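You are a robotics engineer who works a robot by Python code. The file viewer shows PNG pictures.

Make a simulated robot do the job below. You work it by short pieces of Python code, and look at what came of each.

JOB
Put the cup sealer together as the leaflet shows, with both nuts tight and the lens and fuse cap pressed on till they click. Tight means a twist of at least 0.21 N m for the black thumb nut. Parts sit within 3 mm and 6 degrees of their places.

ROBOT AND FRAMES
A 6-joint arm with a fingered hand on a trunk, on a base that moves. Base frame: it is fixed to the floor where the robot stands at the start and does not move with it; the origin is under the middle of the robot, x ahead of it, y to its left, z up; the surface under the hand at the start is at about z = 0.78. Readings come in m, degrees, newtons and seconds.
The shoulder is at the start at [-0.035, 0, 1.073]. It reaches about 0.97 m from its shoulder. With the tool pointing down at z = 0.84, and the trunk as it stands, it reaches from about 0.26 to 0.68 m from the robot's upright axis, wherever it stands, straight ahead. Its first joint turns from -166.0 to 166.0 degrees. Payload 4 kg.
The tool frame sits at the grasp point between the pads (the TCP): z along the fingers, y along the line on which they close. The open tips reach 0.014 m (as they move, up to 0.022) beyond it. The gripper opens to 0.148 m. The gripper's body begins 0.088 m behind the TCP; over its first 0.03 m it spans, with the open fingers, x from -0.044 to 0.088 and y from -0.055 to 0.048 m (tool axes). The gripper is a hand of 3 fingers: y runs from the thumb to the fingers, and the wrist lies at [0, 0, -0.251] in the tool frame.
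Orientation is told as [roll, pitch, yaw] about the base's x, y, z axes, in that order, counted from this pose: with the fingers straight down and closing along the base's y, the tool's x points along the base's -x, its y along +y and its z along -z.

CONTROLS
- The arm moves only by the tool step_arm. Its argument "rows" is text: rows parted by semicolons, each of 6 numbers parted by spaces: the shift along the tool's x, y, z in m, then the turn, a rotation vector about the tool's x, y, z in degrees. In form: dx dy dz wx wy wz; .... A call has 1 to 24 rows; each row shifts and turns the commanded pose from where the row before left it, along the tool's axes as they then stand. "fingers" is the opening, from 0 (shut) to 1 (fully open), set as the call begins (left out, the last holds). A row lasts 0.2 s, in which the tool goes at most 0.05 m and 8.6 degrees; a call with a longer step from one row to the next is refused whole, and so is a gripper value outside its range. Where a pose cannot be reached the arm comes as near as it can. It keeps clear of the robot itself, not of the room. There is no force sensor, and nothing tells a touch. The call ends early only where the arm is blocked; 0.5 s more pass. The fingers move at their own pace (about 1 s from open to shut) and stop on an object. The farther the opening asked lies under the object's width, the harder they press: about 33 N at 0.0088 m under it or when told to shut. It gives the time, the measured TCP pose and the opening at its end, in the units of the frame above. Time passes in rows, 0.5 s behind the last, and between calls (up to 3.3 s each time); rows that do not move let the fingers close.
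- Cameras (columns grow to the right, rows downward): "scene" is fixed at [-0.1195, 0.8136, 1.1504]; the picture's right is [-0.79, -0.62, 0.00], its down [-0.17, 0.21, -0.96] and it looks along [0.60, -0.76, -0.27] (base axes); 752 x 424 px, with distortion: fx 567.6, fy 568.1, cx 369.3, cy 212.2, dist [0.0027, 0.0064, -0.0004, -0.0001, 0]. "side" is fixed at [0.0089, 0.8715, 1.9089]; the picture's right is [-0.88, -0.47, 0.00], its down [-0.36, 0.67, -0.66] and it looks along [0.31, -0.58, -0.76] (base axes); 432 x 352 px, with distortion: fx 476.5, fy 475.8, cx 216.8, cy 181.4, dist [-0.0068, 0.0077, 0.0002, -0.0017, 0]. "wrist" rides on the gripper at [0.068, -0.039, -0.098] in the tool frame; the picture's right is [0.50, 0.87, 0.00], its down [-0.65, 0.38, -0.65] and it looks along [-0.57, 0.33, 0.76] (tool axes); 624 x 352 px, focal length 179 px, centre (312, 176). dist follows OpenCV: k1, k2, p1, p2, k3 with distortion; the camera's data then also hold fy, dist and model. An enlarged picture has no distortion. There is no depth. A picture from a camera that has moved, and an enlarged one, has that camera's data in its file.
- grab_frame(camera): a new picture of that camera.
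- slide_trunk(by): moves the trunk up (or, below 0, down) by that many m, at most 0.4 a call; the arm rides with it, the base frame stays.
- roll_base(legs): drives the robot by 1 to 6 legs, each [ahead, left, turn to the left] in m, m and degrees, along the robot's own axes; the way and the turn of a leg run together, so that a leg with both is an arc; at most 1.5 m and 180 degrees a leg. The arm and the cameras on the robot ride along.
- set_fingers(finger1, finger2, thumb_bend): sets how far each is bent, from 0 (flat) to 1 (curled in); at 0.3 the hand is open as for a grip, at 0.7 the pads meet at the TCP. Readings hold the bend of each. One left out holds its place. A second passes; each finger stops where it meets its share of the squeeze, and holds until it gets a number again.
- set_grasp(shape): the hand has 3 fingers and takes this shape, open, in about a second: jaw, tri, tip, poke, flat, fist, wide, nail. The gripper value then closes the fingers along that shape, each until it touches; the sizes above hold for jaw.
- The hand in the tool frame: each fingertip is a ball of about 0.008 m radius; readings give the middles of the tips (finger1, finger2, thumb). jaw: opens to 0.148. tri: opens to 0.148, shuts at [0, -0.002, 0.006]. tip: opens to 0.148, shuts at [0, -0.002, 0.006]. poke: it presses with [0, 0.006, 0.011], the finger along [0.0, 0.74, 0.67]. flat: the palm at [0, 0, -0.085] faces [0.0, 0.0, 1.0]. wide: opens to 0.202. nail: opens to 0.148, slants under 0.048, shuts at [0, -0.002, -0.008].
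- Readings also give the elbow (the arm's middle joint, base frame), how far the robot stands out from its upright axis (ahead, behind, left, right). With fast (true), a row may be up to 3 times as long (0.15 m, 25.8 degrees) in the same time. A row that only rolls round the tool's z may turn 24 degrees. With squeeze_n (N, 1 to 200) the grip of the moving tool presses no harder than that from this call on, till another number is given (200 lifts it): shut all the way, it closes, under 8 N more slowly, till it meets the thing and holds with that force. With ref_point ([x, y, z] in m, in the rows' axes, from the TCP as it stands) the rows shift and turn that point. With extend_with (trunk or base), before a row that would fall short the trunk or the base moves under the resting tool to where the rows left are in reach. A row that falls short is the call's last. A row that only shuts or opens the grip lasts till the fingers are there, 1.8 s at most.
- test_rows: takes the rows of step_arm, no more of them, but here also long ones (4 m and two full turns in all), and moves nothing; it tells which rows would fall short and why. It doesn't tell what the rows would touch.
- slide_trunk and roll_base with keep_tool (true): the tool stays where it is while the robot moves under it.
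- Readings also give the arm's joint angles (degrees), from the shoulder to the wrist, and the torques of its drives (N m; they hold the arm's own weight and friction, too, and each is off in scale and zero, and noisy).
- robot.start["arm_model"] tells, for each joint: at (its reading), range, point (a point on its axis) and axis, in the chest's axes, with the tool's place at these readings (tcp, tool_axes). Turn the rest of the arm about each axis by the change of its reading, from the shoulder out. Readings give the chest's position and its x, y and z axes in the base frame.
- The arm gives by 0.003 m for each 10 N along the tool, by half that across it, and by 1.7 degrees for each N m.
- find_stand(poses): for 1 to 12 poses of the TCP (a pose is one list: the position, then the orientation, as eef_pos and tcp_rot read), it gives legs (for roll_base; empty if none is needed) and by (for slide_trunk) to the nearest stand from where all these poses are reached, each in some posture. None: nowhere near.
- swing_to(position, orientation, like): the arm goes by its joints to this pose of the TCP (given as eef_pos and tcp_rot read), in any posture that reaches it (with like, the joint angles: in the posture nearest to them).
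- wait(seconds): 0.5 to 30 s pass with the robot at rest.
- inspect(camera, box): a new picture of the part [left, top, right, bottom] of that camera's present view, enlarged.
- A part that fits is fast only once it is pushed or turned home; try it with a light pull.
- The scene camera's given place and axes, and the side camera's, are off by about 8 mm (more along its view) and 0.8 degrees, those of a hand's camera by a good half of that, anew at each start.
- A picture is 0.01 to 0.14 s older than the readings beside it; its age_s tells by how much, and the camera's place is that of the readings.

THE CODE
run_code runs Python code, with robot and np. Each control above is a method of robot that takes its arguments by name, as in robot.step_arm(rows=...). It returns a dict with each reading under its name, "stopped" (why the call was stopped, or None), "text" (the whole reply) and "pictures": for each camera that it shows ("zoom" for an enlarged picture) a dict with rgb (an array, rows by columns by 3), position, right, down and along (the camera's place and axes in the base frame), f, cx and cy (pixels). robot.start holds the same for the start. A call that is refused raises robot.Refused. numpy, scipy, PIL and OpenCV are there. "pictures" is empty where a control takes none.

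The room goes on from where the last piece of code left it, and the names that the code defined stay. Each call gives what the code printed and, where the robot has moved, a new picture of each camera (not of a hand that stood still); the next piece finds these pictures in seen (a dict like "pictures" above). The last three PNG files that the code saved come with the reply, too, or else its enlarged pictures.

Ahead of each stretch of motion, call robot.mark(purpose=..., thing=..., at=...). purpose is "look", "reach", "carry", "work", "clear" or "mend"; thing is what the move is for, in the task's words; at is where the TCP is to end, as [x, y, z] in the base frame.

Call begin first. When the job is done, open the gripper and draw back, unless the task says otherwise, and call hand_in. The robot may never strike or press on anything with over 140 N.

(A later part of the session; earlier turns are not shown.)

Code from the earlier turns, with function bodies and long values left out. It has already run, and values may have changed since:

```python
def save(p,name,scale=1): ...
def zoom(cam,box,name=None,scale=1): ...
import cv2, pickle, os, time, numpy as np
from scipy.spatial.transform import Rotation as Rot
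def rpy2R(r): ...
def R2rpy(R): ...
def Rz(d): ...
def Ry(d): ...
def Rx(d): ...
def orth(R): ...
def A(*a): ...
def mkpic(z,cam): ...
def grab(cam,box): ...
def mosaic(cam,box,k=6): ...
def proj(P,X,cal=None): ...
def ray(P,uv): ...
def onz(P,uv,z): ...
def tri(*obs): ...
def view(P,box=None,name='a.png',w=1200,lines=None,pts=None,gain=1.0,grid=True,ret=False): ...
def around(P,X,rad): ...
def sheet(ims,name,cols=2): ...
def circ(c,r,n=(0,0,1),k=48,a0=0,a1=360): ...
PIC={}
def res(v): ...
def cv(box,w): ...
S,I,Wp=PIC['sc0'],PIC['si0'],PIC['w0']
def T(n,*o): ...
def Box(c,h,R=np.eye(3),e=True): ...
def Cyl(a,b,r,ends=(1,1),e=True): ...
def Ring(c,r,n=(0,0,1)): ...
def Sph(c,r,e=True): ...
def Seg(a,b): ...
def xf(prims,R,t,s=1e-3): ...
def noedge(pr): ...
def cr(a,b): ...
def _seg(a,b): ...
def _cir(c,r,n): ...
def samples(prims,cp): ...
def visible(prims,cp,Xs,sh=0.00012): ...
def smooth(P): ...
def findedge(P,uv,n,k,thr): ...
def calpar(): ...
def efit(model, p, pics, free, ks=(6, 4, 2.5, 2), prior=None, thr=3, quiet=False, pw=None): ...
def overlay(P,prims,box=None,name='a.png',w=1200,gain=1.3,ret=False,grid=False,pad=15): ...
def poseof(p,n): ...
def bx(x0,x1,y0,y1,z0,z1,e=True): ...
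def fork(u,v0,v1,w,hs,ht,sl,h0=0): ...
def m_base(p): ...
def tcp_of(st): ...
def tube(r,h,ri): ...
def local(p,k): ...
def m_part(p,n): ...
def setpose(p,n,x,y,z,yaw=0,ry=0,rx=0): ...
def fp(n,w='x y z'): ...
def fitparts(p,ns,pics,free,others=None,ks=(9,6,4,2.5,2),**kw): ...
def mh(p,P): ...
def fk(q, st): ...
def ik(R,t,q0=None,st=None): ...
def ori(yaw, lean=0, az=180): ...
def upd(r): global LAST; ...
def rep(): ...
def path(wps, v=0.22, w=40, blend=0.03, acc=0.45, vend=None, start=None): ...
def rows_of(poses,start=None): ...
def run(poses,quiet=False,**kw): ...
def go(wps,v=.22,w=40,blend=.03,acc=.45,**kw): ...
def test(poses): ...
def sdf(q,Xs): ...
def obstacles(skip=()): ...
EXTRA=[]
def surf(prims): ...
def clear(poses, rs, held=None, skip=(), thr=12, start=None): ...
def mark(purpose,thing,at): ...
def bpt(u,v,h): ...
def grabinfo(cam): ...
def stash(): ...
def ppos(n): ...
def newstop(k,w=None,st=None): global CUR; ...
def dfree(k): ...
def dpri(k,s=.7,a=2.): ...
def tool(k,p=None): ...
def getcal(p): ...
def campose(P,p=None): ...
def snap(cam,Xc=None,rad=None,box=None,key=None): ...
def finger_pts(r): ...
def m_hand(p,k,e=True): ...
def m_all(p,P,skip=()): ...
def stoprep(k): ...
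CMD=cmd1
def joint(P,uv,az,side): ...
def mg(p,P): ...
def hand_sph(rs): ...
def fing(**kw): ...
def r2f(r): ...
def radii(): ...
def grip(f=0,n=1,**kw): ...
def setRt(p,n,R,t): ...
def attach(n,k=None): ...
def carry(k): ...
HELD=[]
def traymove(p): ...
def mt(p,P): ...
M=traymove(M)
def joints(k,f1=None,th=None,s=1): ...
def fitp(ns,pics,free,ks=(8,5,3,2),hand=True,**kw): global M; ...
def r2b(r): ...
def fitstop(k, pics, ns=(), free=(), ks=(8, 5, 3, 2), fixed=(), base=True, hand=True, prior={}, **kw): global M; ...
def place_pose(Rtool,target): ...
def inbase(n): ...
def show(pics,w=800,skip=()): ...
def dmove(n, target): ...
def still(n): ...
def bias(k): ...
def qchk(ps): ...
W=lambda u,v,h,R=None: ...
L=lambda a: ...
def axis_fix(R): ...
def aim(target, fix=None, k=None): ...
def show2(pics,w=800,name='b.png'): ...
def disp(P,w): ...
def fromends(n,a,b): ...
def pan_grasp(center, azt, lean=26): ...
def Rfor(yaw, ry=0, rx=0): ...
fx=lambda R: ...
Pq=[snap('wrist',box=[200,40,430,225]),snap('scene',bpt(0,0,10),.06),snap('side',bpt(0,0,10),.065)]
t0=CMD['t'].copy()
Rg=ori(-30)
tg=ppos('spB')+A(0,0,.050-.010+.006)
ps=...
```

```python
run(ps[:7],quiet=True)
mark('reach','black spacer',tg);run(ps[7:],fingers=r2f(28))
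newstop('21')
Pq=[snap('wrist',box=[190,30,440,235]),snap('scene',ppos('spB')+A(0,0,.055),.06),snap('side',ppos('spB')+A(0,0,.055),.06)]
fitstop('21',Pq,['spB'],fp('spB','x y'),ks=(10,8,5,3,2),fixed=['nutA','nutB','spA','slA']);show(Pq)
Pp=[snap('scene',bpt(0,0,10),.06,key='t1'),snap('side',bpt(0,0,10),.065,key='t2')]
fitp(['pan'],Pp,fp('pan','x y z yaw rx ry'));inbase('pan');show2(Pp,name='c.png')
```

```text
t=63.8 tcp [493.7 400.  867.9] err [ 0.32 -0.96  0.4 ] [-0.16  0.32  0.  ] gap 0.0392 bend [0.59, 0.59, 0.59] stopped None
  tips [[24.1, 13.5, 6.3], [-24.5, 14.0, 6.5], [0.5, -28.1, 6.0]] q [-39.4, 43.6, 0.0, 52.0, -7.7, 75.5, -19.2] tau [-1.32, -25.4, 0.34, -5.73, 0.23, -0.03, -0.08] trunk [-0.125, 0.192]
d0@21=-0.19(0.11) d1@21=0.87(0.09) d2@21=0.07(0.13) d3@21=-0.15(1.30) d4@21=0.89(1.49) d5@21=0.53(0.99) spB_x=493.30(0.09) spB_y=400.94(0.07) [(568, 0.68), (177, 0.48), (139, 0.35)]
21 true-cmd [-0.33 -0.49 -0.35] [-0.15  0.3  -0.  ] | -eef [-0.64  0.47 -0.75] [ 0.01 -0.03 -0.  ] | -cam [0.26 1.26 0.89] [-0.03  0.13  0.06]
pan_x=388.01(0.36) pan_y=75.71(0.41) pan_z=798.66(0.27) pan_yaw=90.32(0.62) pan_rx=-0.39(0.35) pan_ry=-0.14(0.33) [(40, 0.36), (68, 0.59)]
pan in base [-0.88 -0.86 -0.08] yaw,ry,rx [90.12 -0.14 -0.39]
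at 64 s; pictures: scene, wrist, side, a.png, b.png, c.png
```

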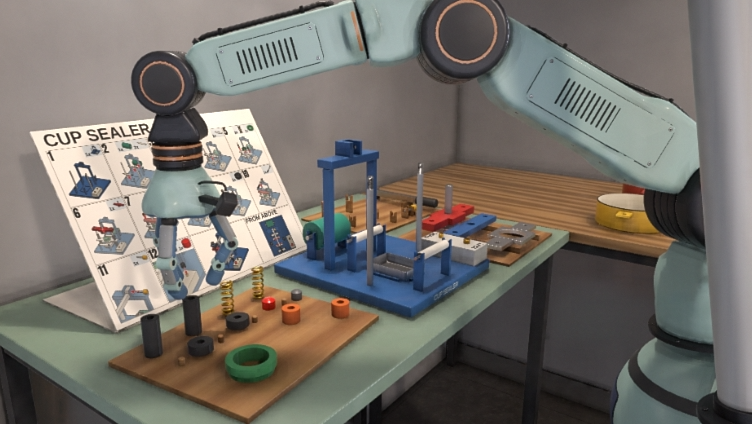

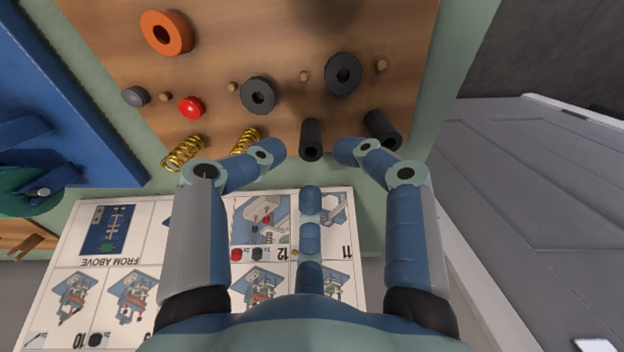

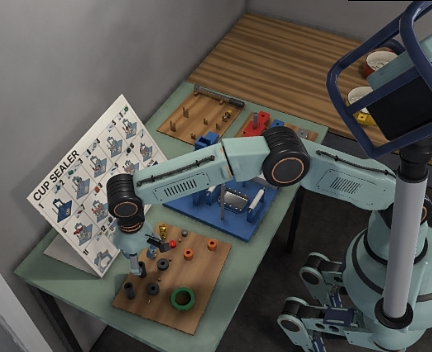

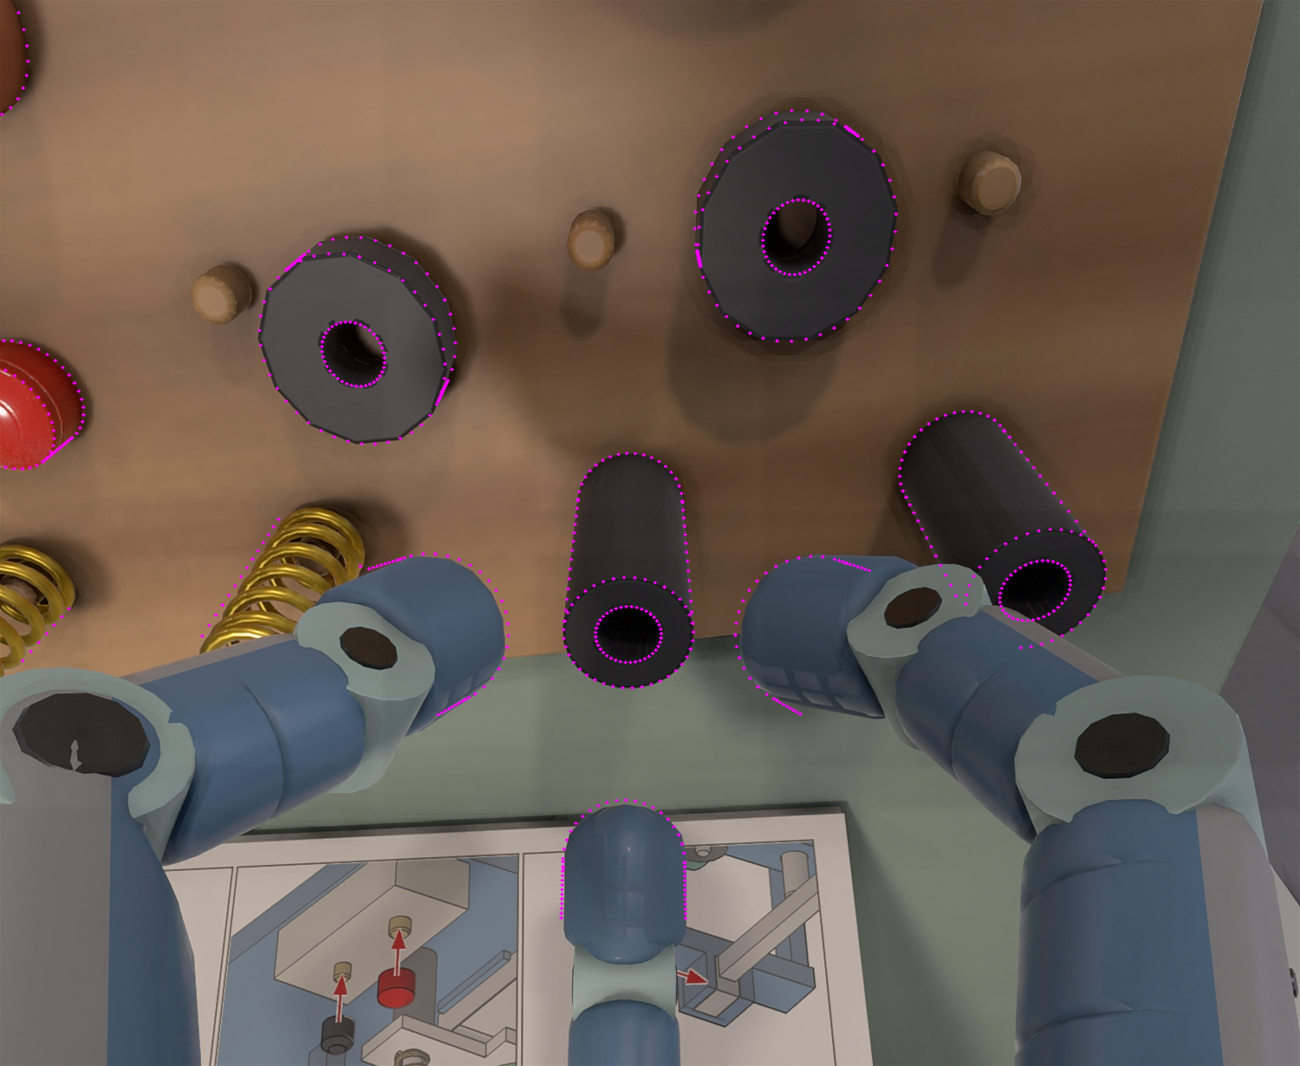

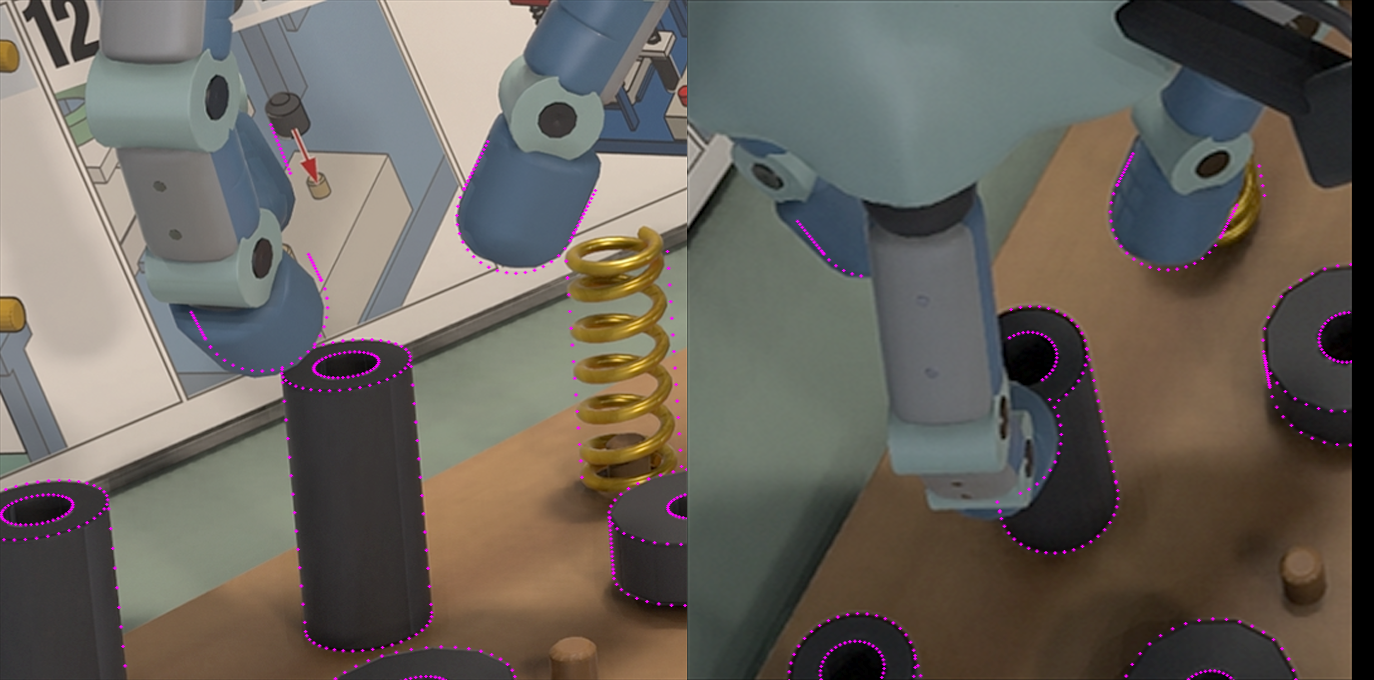

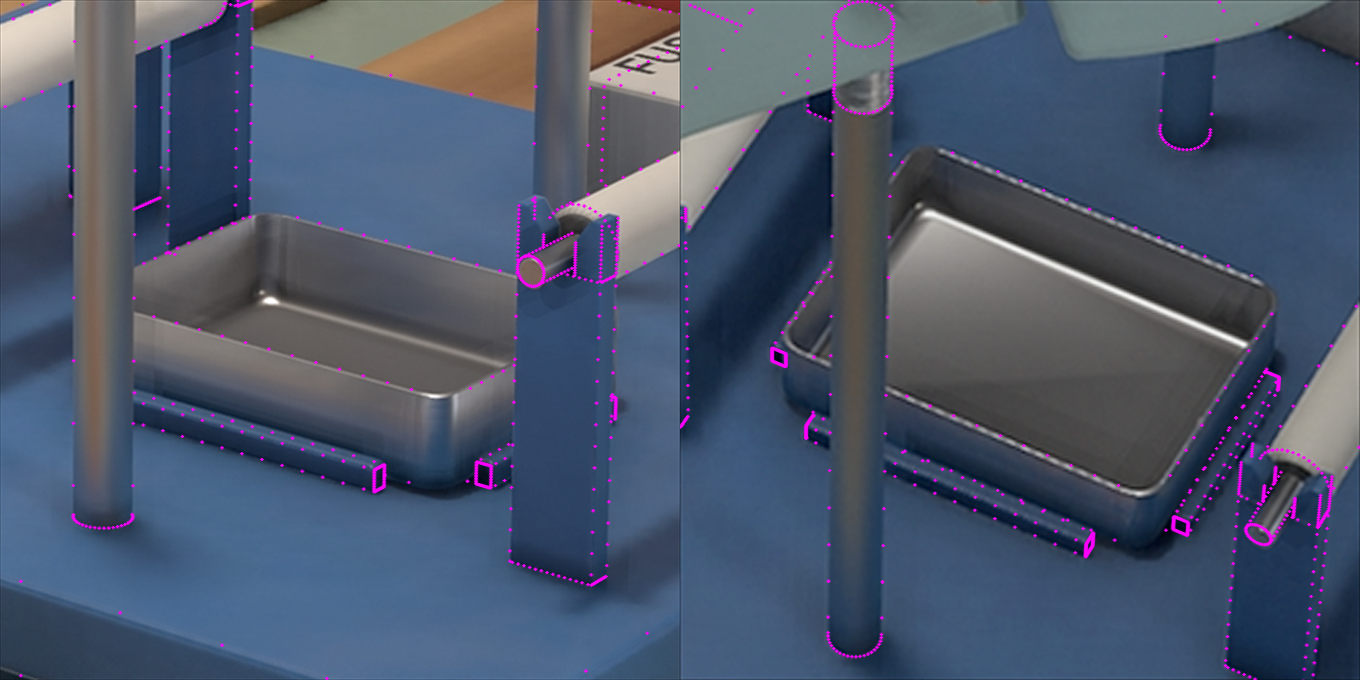

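```python
tg=ppos('spB')+A(0,0,.050-.011+.006)-bias('21')
run(path([(tg,Rg,.08)]),quiet=True)
grip(0,squeeze_n=10);print(radii())
newstop('22')
Pq=[snap('wrist',box=[255,100,370,210]),snap('scene',ppos('spB')+A(0,0,.03),.035)]
fitstop('22',Pq,['spB'],fp('spB','x y z rx ry'),ks=(10,8,5,3,2));show2(Pq);attach('spB','22');print(HELD)
```

```text
t=66.1 tcp [493.8 400.4 831.4] err [ 0.17 -1.03 -0.45] [-0.07  0.27  0.  ] gap 0.0163 bend [0.66, 0.66, 0.65] stopped None
  tips [[14.1, 7.9, 6.0], [-14.1, 7.6, 6.5], [-0.3, -16.1, 5.1]] q [-39.0, 45.1, 0.0, 55.1, -7.9, 70.8, -19.0] tau [-1.26, -25.04, 0.44, -5.59, 0.14, 0.04, -0.05] trunk [-0.125, 0.192]
[16.2, 16.0, 16.1]
d0@22=-0.44(0.52) d1@22=0.17(0.36) d2@22=-0.96(0.32) d3@22=-0.22(1.94) d4@22=0.07(1.96) d5@22=-0.03(1.97) spB_x=492.43(0.57) spB_y=400.59(0.39) spB_z=787.11(0.31) spB_rx=-0.51(0.23) spB_ry=-0.42(0.32) [(149, 0.66), (136, 0.52)]
22 true-cmd [-0.35 -0.56 -1.36] [-0.12  0.21 -0.02] | -eef [-0.52  0.47 -0.91] [-0.05 -0.06 -0.02] | -cam [-0.36 -0.14 -1.01] [0.02 0.07 0.02]
['spB', array([[-0.8658,  0.5002,  0.0129],
       [ 0.5002,  0.8659,  0.0004],
       [-0.011 ,  0.0068, -0.9999]]), array([ 0.0005, -0.0005,  0.0434])]
at 66 s; pictures: scene, wrist, side, b.png
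```

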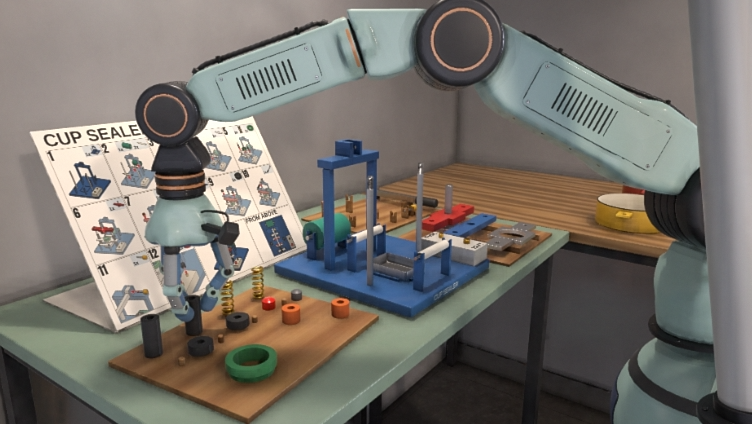

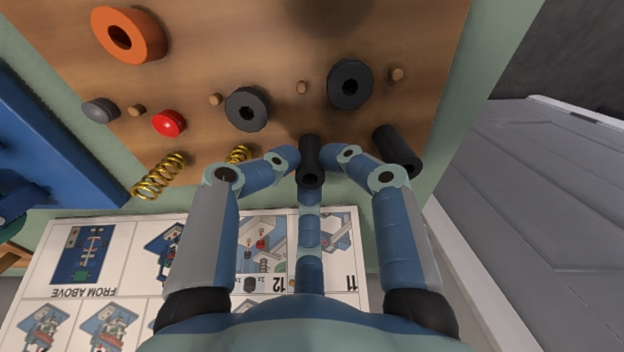

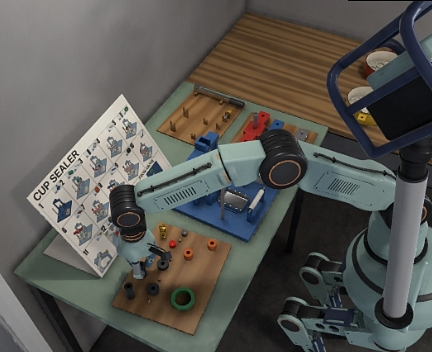

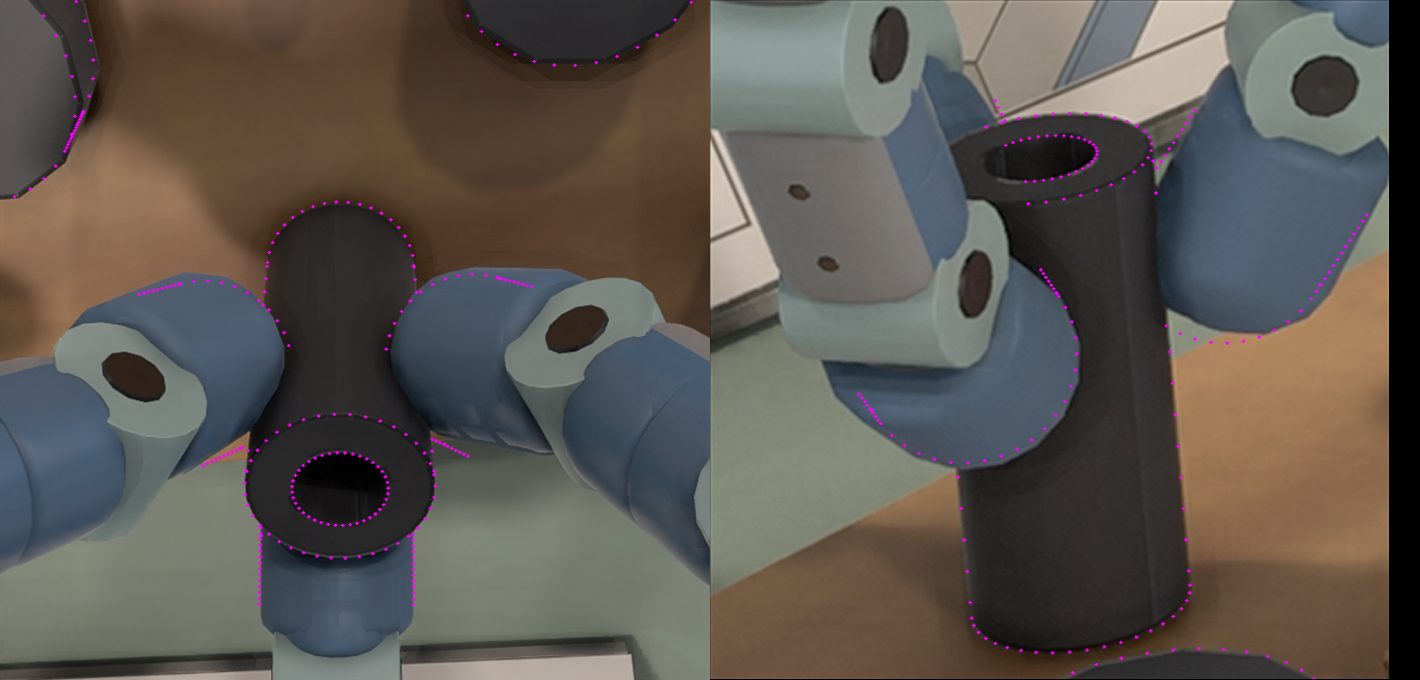

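```python
def upright(R):
    a=R@HELD[1][:,2];return Rot.from_rotvec(np.cross(a,A(0,0,1))).as_matrix()@R
Rp=upright(Rg);t0=CMD['t'].copy();BIAS=A(-.001,0,0.0003)
ps=path([(t0+A(0,0,.06),None,.12),(W(20,130,195),Rp),(W(0,-70,198),Rp),(W(0,-70,181),Rp,.08)],blend=[.05,.05,.015])
clear(ps,16,HELD,thr=16);qchk(ps)
mark('carry','black spacer',W(0,-70,52));run(ps)
def look(k,n,center,rad=.04,wbox=(235,70,390,215),free='x y z rx ry',fixed=(),ks=(12,8,5,3,2),prior={},w=620):
    global Pq
    newstop(k)
    if HELD and HELD[0]==n: carry(k)
    Pq=[snap('wrist',box=list(wbox)),snap('scene',center,rad),snap('side',center,rad)]
    fitstop(k,Pq,[n],fp(n,free),ks=ks,fixed=fixed,prior=prior)
    if HELD and HELD[0]==n: attach(n,k);print('in hand',HELD[2]*1e3)
    inbase(n);sheet([overlay(P,m_all(M,P),[0,0,P['rgb'].shape[1],P['rgb'].shape[0]],w=w,ret=True) for P in Pq],'a.png',3)
look('23','spB',bpt(0,-70,198))
```

```text
rows 16 near: ['table/HELD 8.4 @0.5', 'base41/HELD 10.8 @16.0']
q min [-39.  -4.   0.  53.  -8.  72. -59.   0.] max [ -1.  44.   0. 100.   0.  78. -19.   0.] max step [6. 7. 0. 8. 1. 3. 6. 0.]
t=69.7 tcp [ 390.1    8.1 1022.5] err [-1.21  1.63 -0.31] [0.01 0.06 0.  ] gap 0.0174 bend [0.66, 0.66, 0.65] stopped None
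  tips [[14.1, 7.9, 6.0], [-13.2, 7.8, 6.3], [0.2, -16.1, 4.9]] q [-0.8, -4.1, 0.0, 99.8, 0.3, 73.2, -59.3] tau [1.25, -13.49, 0.19, -6.09, 0.07, 0.06, 0.0] trunk [-0.125, 0.192]
d0@23=-0.14(0.13) d1@23=-0.97(0.15) d2@23=-0.38(0.16) d3@23=-0.67(0.83) d4@23=2.31(0.77) d5@23=0.59(0.94) spB_x=389.15(0.19) spB_y=6.09(0.23) spB_z=978.60(0.16) spB_rx=-0.93(0.26) spB_ry=0.42(0.26) [(911, 0.62), (122, 0.43), (104, 0.63)]
23 true-cmd [-1.2  -0.22 -0.85] [0.04 0.25 0.04] | -eef [ 0.01 -1.86 -0.54] [0.02 0.19 0.04] | -cam [-0.28 -0.09 -0.23] [-0.1   0.07  0.03]
in hand [ 0.0078 -0.5571 43.3705]
spB in base [  0.01 -70.48 179.86] yaw,ry,rx [-0.18  0.42 -0.93]
at 70 s; pictures: scene, wrist, side, a.png
```

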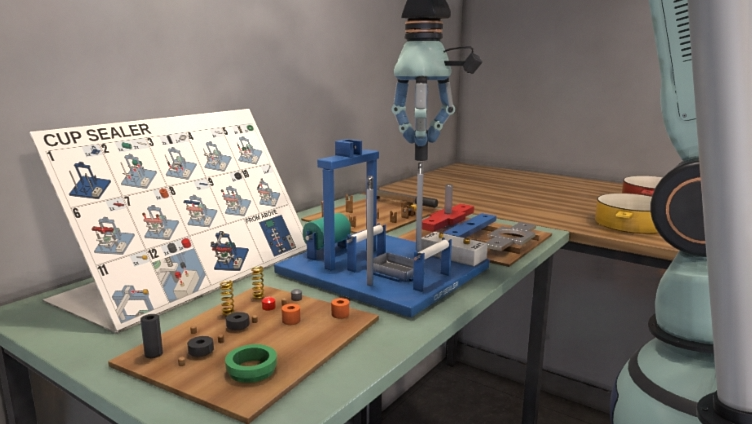

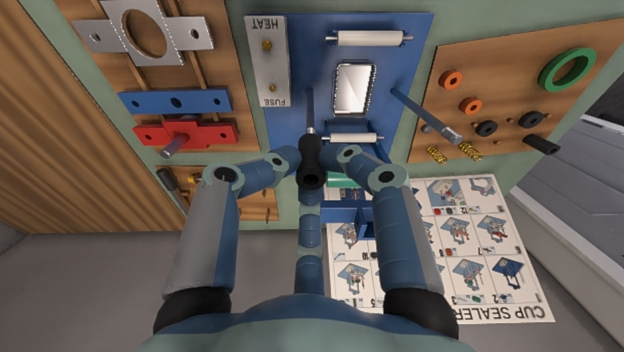

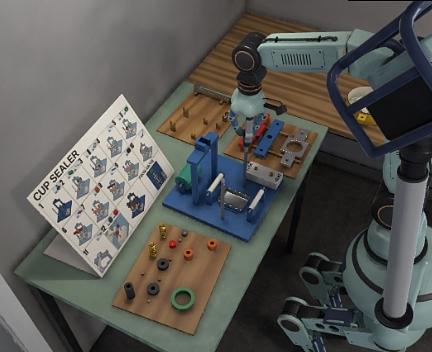

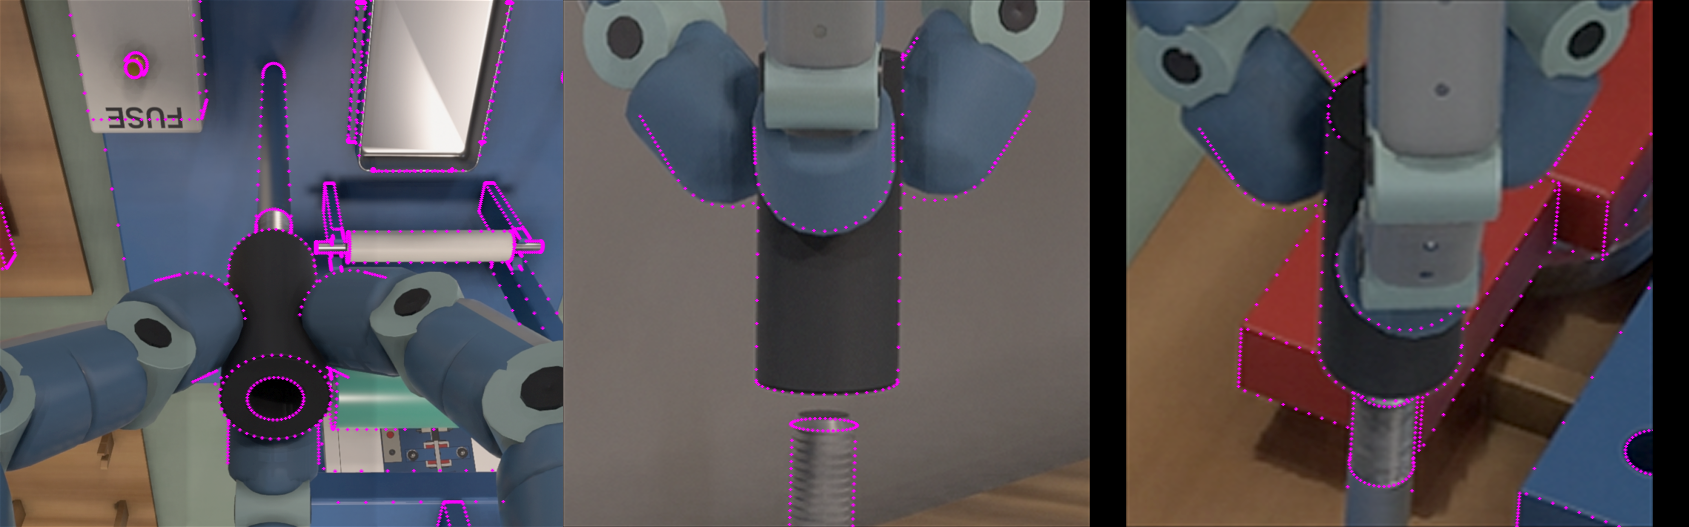

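```python
go([aim((0,-70,176),upright)+(.02,),aim((0,-70,165),upright)+(.03,),aim((0,-70,130),upright)+(.07,),aim((0,-70,53),upright)+(.1,)],blend=.003)
look('24','spB',bpt(0,-70,75))
```

```text
t=72.3 tcp [390.6   6.8 896. ] err [-0.38  0.56  0.05] [ 0.01  0.29 -0.01] gap 0.0173 bend [0.66, 0.66, 0.65] stopped None
  tips [[13.5, 7.3, 6.8], [-13.2, 7.8, 6.3], [0.2, -16.1, 4.9]] q [-0.3, 2.8, 0.0, 112.9, 1.5, 52.9, -60.7] tau [1.11, -14.69, 0.18, -5.47, 0.38, -0.36, -0.05] trunk [-0.125, 0.192]
d0@24=-0.58(0.11) d1@24=0.12(0.10) d2@24=0.20(0.15) d3@24=-0.03(1.19) d4@24=0.72(1.16) d5@24=1.39(0.85) spB_x=389.66(0.18) spB_y=6.94(0.21) spB_z=852.71(0.18) spB_rx=-0.43(0.27) spB_ry=-0.23(0.28) [(625, 0.8), (126, 0.53), (104, 0.32)]
24 true-cmd [-0.65  0.56  0.26] [-0.02  0.33  0.06] | -eef [-0.27  0.01  0.21] [-0.02  0.04  0.07] | -cam [-0.89  0.23  0.18] [0.02 0.04 0.09]
in hand [-0.2076 -0.8707 43.5038]
spB in base [  0.52 -69.63  53.97] yaw,ry,rx [-0.25 -0.23 -0.43]
at 72 s; pictures: scene, wrist, side, a.png
```

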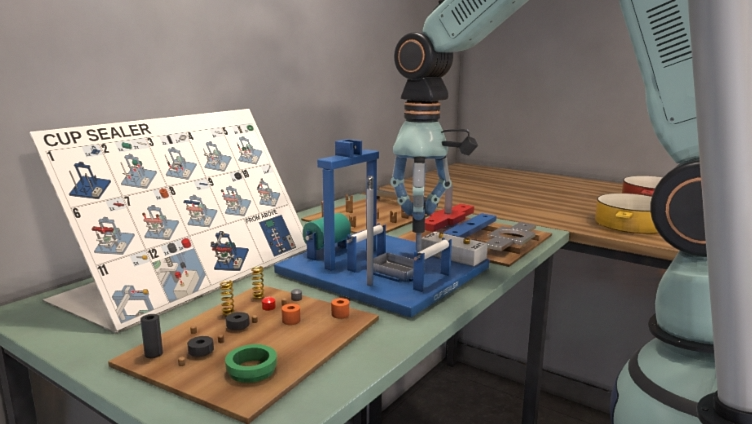

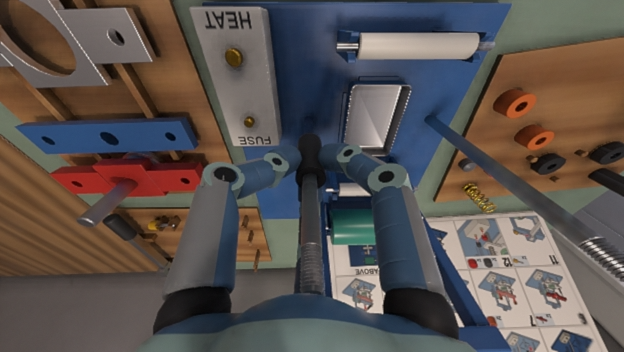

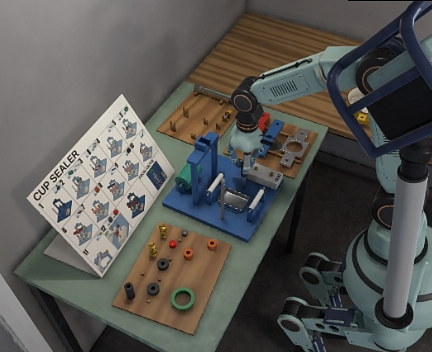

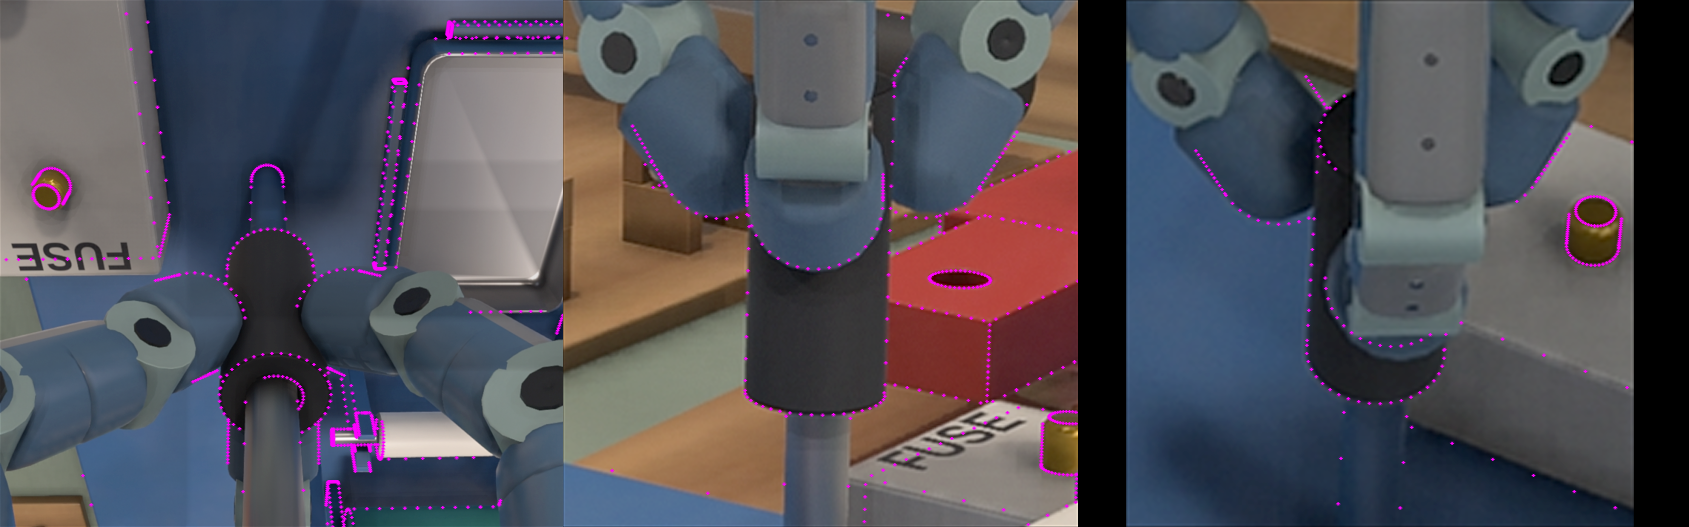

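```python
M['wu1']=15
M=efit(lambda p,P:m_base(p)+noedge(m_hand(M,P['stop'])),M,[PIC['wr23'],PIC['wr24'],PIC['wr8']],['wu1','wv0','wv1'],ks=(8,4,2))
setpose(M,'spB',*bpt(0,-70,0)*1e3);HELD[:]=[]
t0=CMD['t'].copy();Rg=ori(-30);tg=ppos('spA')+A(0,0,.050-.011+.006)
ps=still(2)+path([(bpt(0,-70,212),Rg),(bpt(5,130,212),Rg),(tg+A(-.01,-.03,.085),Rg),(tg+A(0,0,.03),Rg,.12)],blend=[.018,.05,.04])
clear(ps,28,thr=14);qchk(ps)
mark('clear','black spacer',bpt(0,-70,212));run(ps[:7],fingers=r2f(28),quiet=True)
mark('reach','second black spacer',tg);run(ps[7:])
look('25','spA',ppos('spA')+A(0,0,.05),.05,free='x y',fixed=['nutA','nutB'])
Pp=[snap('scene',bpt(0,-70,30),.04,key='t1')];show2(Pp,600,name='c.png')
```

```text
wu1=14.37(0.19) wv0=-151.12(0.29) wv1=-102.06(0.13) [(808, 0.65), (525, 0.81), (1912, 0.67)]
rows 20 near: ['base41/palmface 11.0 @0.5', 'base80/knuckle150 13.4 @4.0', 'base40/pad30 13.8 @2.0']
q min [-44.  -4.  -0.  33.  -8.  52. -61.   0.] max [  0.  54.   0. 113.   2.  84. -16.   0.] max step [ 7.  8.  0. 11.  1.  7.  7.  0.]
t=77.9 tcp [484.5 465.9 859.9] err [-0.16 -0.46 -1.57] [-0.14 -0.04 -0.  ] gap 0.0407 bend [0.59, 0.59, 0.59] stopped None
  tips [[24.1, 13.9, 6.0], [-24.6, 13.5, 5.8], [-0.2, -28.2, 5.7]] q [-44.2, 54.2, 0.0, 33.4, -8.4, 83.9, -15.5] tau [-1.62, -26.99, 0.22, -5.79, 0.18, -0.01, -0.05] trunk [-0.125, 0.192]
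d0@25=-1.23(0.15) d1@25=-0.49(0.10) d2@25=0.83(0.22) d3@25=-0.59(1.49) d4@25=0.67(1.73) d5@25=0.26(1.67) spA_x=484.55(0.10) spA_y=466.34(0.08) [(292, 0.65), (160, 0.47), (124, 0.3)]
25 true-cmd [-1.81 -1.05 -1.24] [-0.2   0.06  0.02] | -eef [-1.64 -0.59  0.33] [-0.06  0.09  0.02] | -cam [-0.81 -0.39  1.33] [-0.01 -0.01  0.01]
spA in base [ 97.05 389.42 -12.27] yaw,ry,rx [-0.21  0.    0.  ]
at 78 s; pictures: scene, wrist, side, a.png, c.png
```

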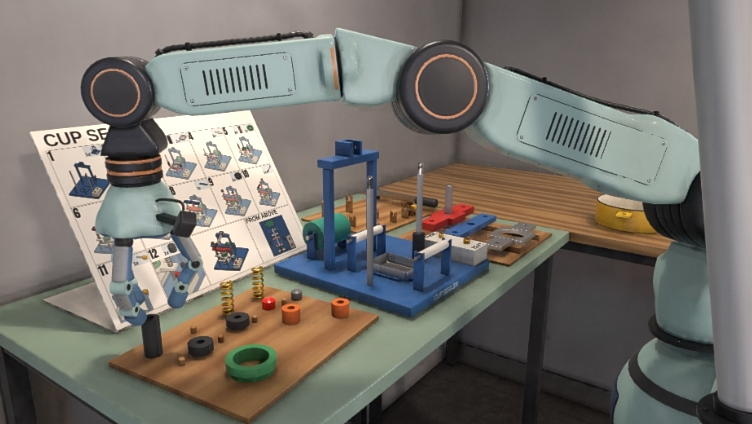

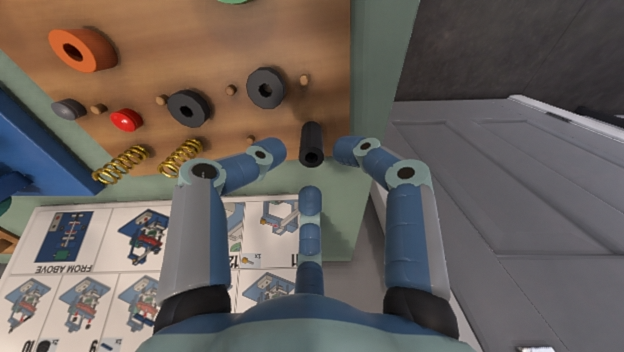

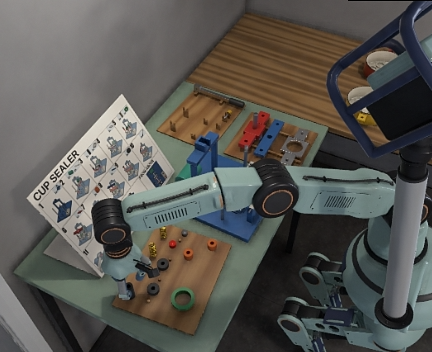

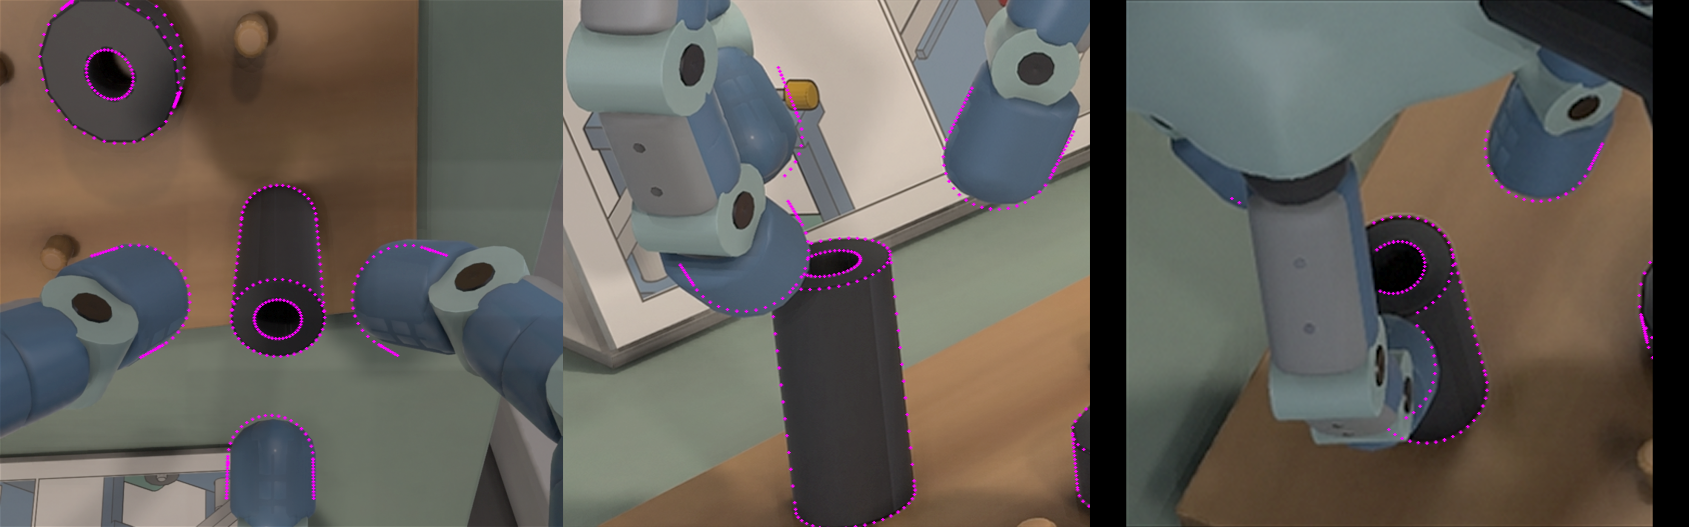

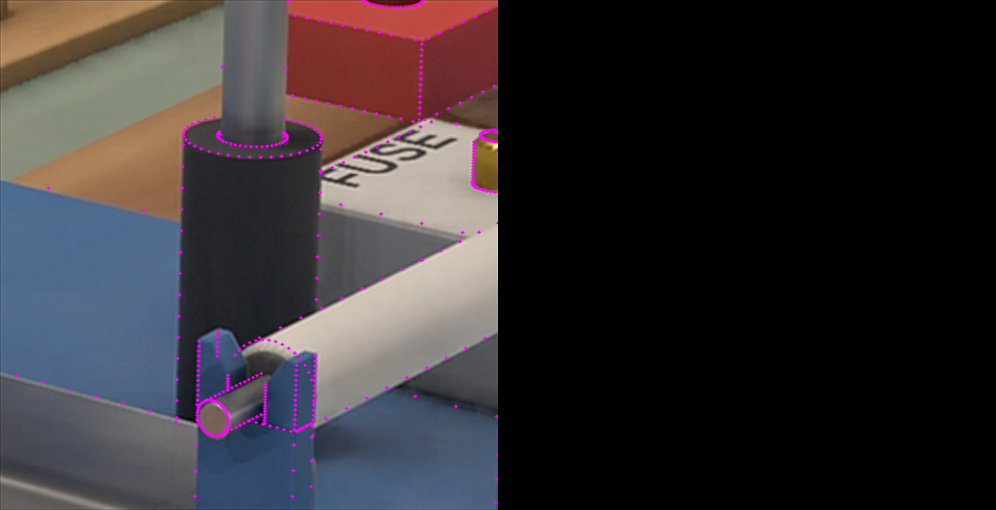

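```python
tg=ppos('spA')+A(0,0,.050-.011+.006)-bias('25')
run(path([(tg,Rg,.08)]),quiet=True)
grip(0,squeeze_n=10);print(radii())
HELD[:]=['spA',Rg.T,A(0,-.0004,.0442)]
t0=CMD['t'].copy();BIAS=A(-.001,0,-0.0005);Rp=Rg
ps=path([(t0+A(0,0,.05),None,.1),(W(20,190,190),Rp),(W(0,70,198),Rp),(W(0,70,181),Rp,.08)],blend=[.03,.05,.015])
clear(ps,16,HELD,thr=16);qchk(ps)
mark('carry','second black spacer',W(0,70,53));run(ps)
look('26','spA',bpt(0,70,198))
```

```text
t=80.7 tcp [484.8 468.6 833.9] err [-1.56  1.21  1.2 ] [-0.  -0.   0.1] gap 0.0196 bend [0.67, 0.66, 0.64] stopped None
  tips [[12.2, 7.1, 4.8], [-14.6, 7.3, 4.8], [0.9, -16.9, 4.9]] q [-43.9, 55.5, 0.0, 35.4, -8.4, 80.5, -15.3] tau [-1.75, -27.01, 0.34, -5.86, 0.09, 0.08, -0.02] trunk [-0.125, 0.192]
[14.1, 16.3, 16.9]
rows 14 near: ['table/HELD 8.8 @0.5', 'base1/HELD 11.5 @14.0']
q min [-44.  -1.  -0.  31.  -8.  74. -37.   0.] max [-22.  55.   0.  96.  -5.  86. -16.   0.] max step [ 4.  8.  0. 12.  1.  3.  4.  0.]
t=84.0 tcp [ 391.3  147.7 1024.8] err [1.46 0.79 0.36] [-0.  -0.   0.1] gap 0.0189 bend [0.67, 0.66, 0.64] stopped None
  tips [[12.9, 6.9, 4.9], [-13.8, 7.1, 5.3], [0.9, -16.9, 4.9]] q [-22.7, -0.1, 0.0, 95.3, -4.8, 73.8, -36.4] tau [0.8, -14.08, 0.26, -6.42, 0.07, 0.0, 0.02] trunk [-0.125, 0.192]
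d0@26=-0.31(0.16) d1@26=-0.18(0.13) d2@26=-0.82(0.17) d3@26=-0.61(0.73) d4@26=1.53(0.92) d5@26=-0.94(1.00) spA_x=390.19(0.19) spA_y=146.25(0.21) spA_z=979.03(0.14) spA_rx=0.13(0.25) spA_ry=-0.75(0.27) [(759, 0.63), (118, 0.47), (68, 0.59)]
26 true-cmd [ 0.32  0.47 -0.51] [-0.08  0.01 -0.02] | -eef [-1.14 -0.32 -0.87] [-0.08  0.01 -0.12] | -cam [ 0.52 -0.03 -0.77] [0.01 0.16 0.01]
in hand [-0.5708 -0.9051 44.8958]
spA in base [  1.55  69.68 180.3 ] yaw,ry,rx [-0.17 -0.75  0.13]
at 84 s; pictures: scene, wrist, side, a.png
```

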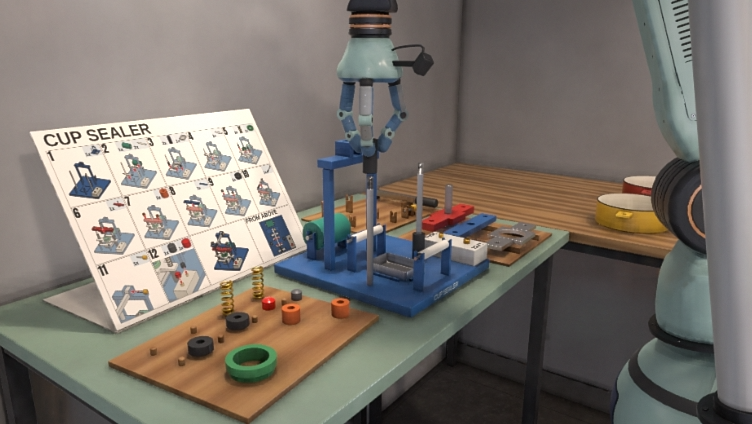

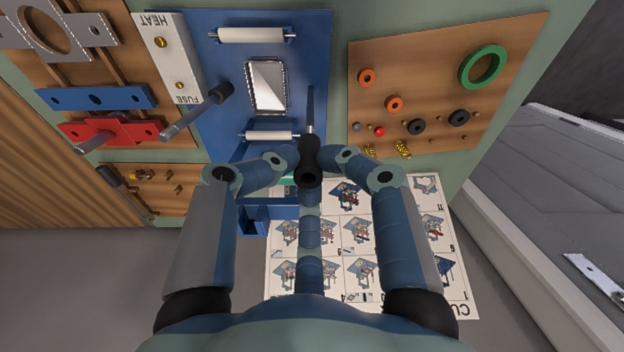

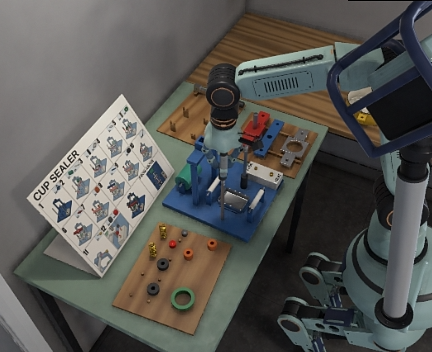

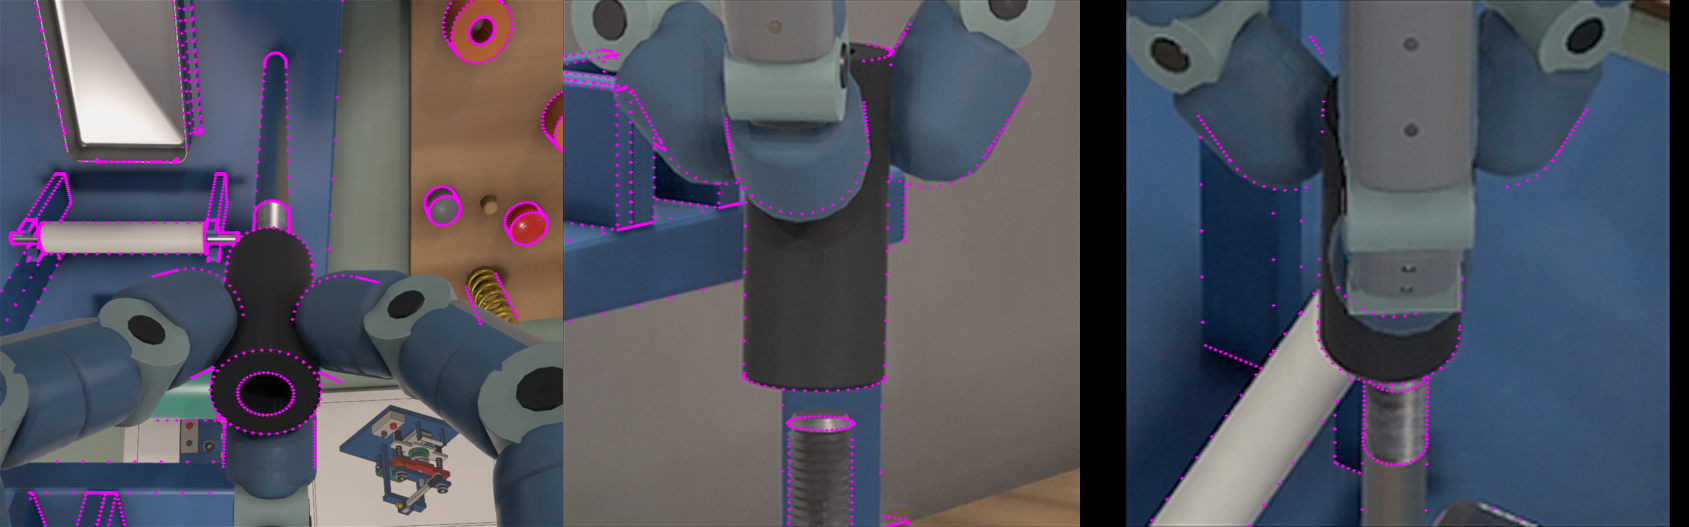

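```python
go([aim((0,70,177),upright)+(.012,),aim((0,70,165),upright)+(.03,),aim((0,70,130),upright)+(.07,),aim((0,70,51),upright)+(.1,)],blend=.002)
look('27','spA',bpt(0,70,75))
```

```text
t=86.6 tcp [388.6 147.2 894.8] err [-0.28 -0.14 -0.34] [-0.17  0.12  0.1 ] gap 0.0202 bend [0.67, 0.66, 0.64] stopped None
  tips [[12.9, 6.9, 4.9], [-13.8, 7.1, 5.3], [0.9, -16.9, 4.9]] q [-21.2, 7.0, 0.0, 108.1, -5.1, 54.8, -36.2] tau [0.62, -15.63, 0.31, -4.94, 0.06, 0.04, -0.01] trunk [-0.125, 0.192]
d0@27=0.75(0.12) d1@27=-0.02(0.11) d2@27=-0.74(0.20) d3@27=-0.31(1.17) d4@27=-0.36(1.09) d5@27=-0.91(1.05) spA_x=388.08(0.23) spA_y=145.90(0.25) spA_z=849.80(0.17) spA_rx=-0.09(0.31) spA_ry=0.62(0.32) [(451, 0.82), (112, 0.44), (52, 0.86)]
27 true-cmd [ 0.43 -0.61 -1.34] [-0.17  0.15  0.02] | -eef [ 0.71 -0.47 -1.  ] [ 0.    0.03 -0.09] | -cam [ 0.78  0.43 -0.49] [-0.04 -0.07 -0.02]
in hand [ 0.1707 -0.7829 44.0191]
spA in base [-0.56 69.34 51.06] yaw,ry,rx [-0.08  0.62 -0.09]
at 87 s; pictures: scene, wrist, side, a.png
```

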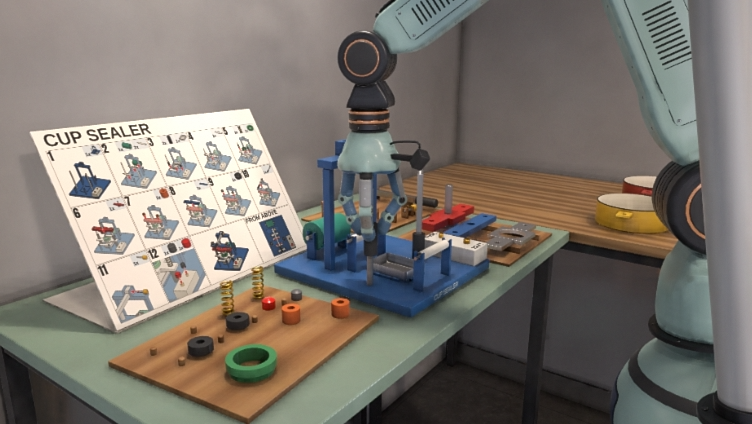

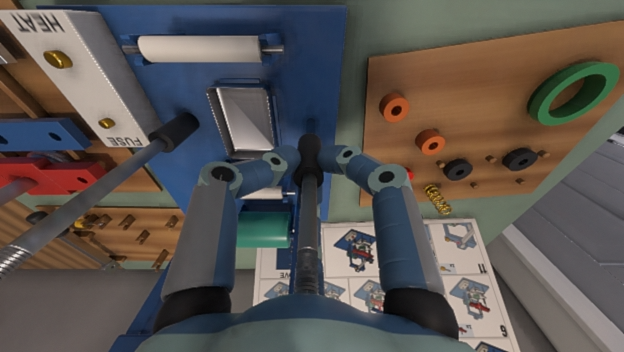

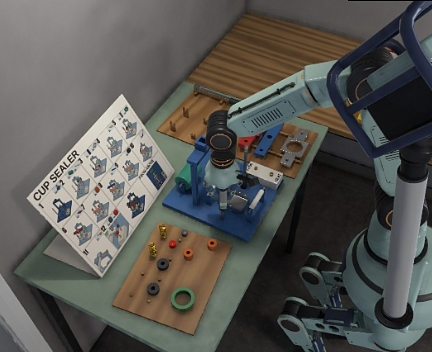

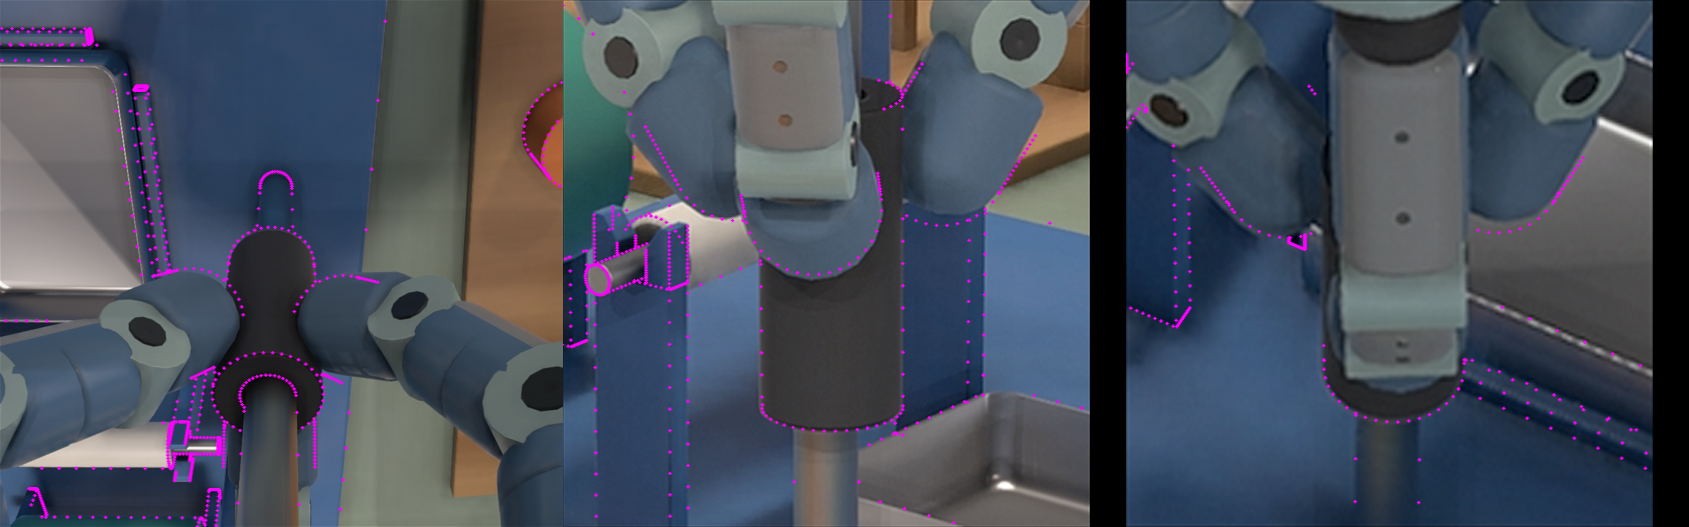

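```python
M.update(rail_y=45,rail_w=4,rail_x0=-45,rail_x1=125,rail_c=0)
def m_rails(p): return xf([bx(p['rail_x0'],p['rail_x1'],p['rail_c']+s*p['rail_y']-p['rail_w'],p['rail_c']+s*p['rail_y']+p['rail_w'],-18,-8) for s in(1,-1)],*poseof(M,'gry'))
occ=noedge(m_base(M)+sum([m_part(M,n) for n in('gry','blu','red')],[]))
M=efit(lambda p,P:m_rails(p)+occ,M,[S,I,Wp,PIC['w0']],['rail_y','rail_w','rail_x0','rail_x1','rail_c'],ks=(12,8,5,3,2))
overlay(I,m_rails(M)+occ,None,'a.png',1200)
RAILS=[('rail',q) for q in m_rails(M)];EXTRA[:]=RAILS
```

```text
rail_y=44.76(0.10) rail_w=0.02(0.10) rail_x0=-47.23(0.16) rail_x1=126.41(0.13) rail_c=0.52(0.10) [(91, 0.38), (193, 0.97), (72, 0.62), (72, 0.62)]
at 87 s; pictures: a.png
```

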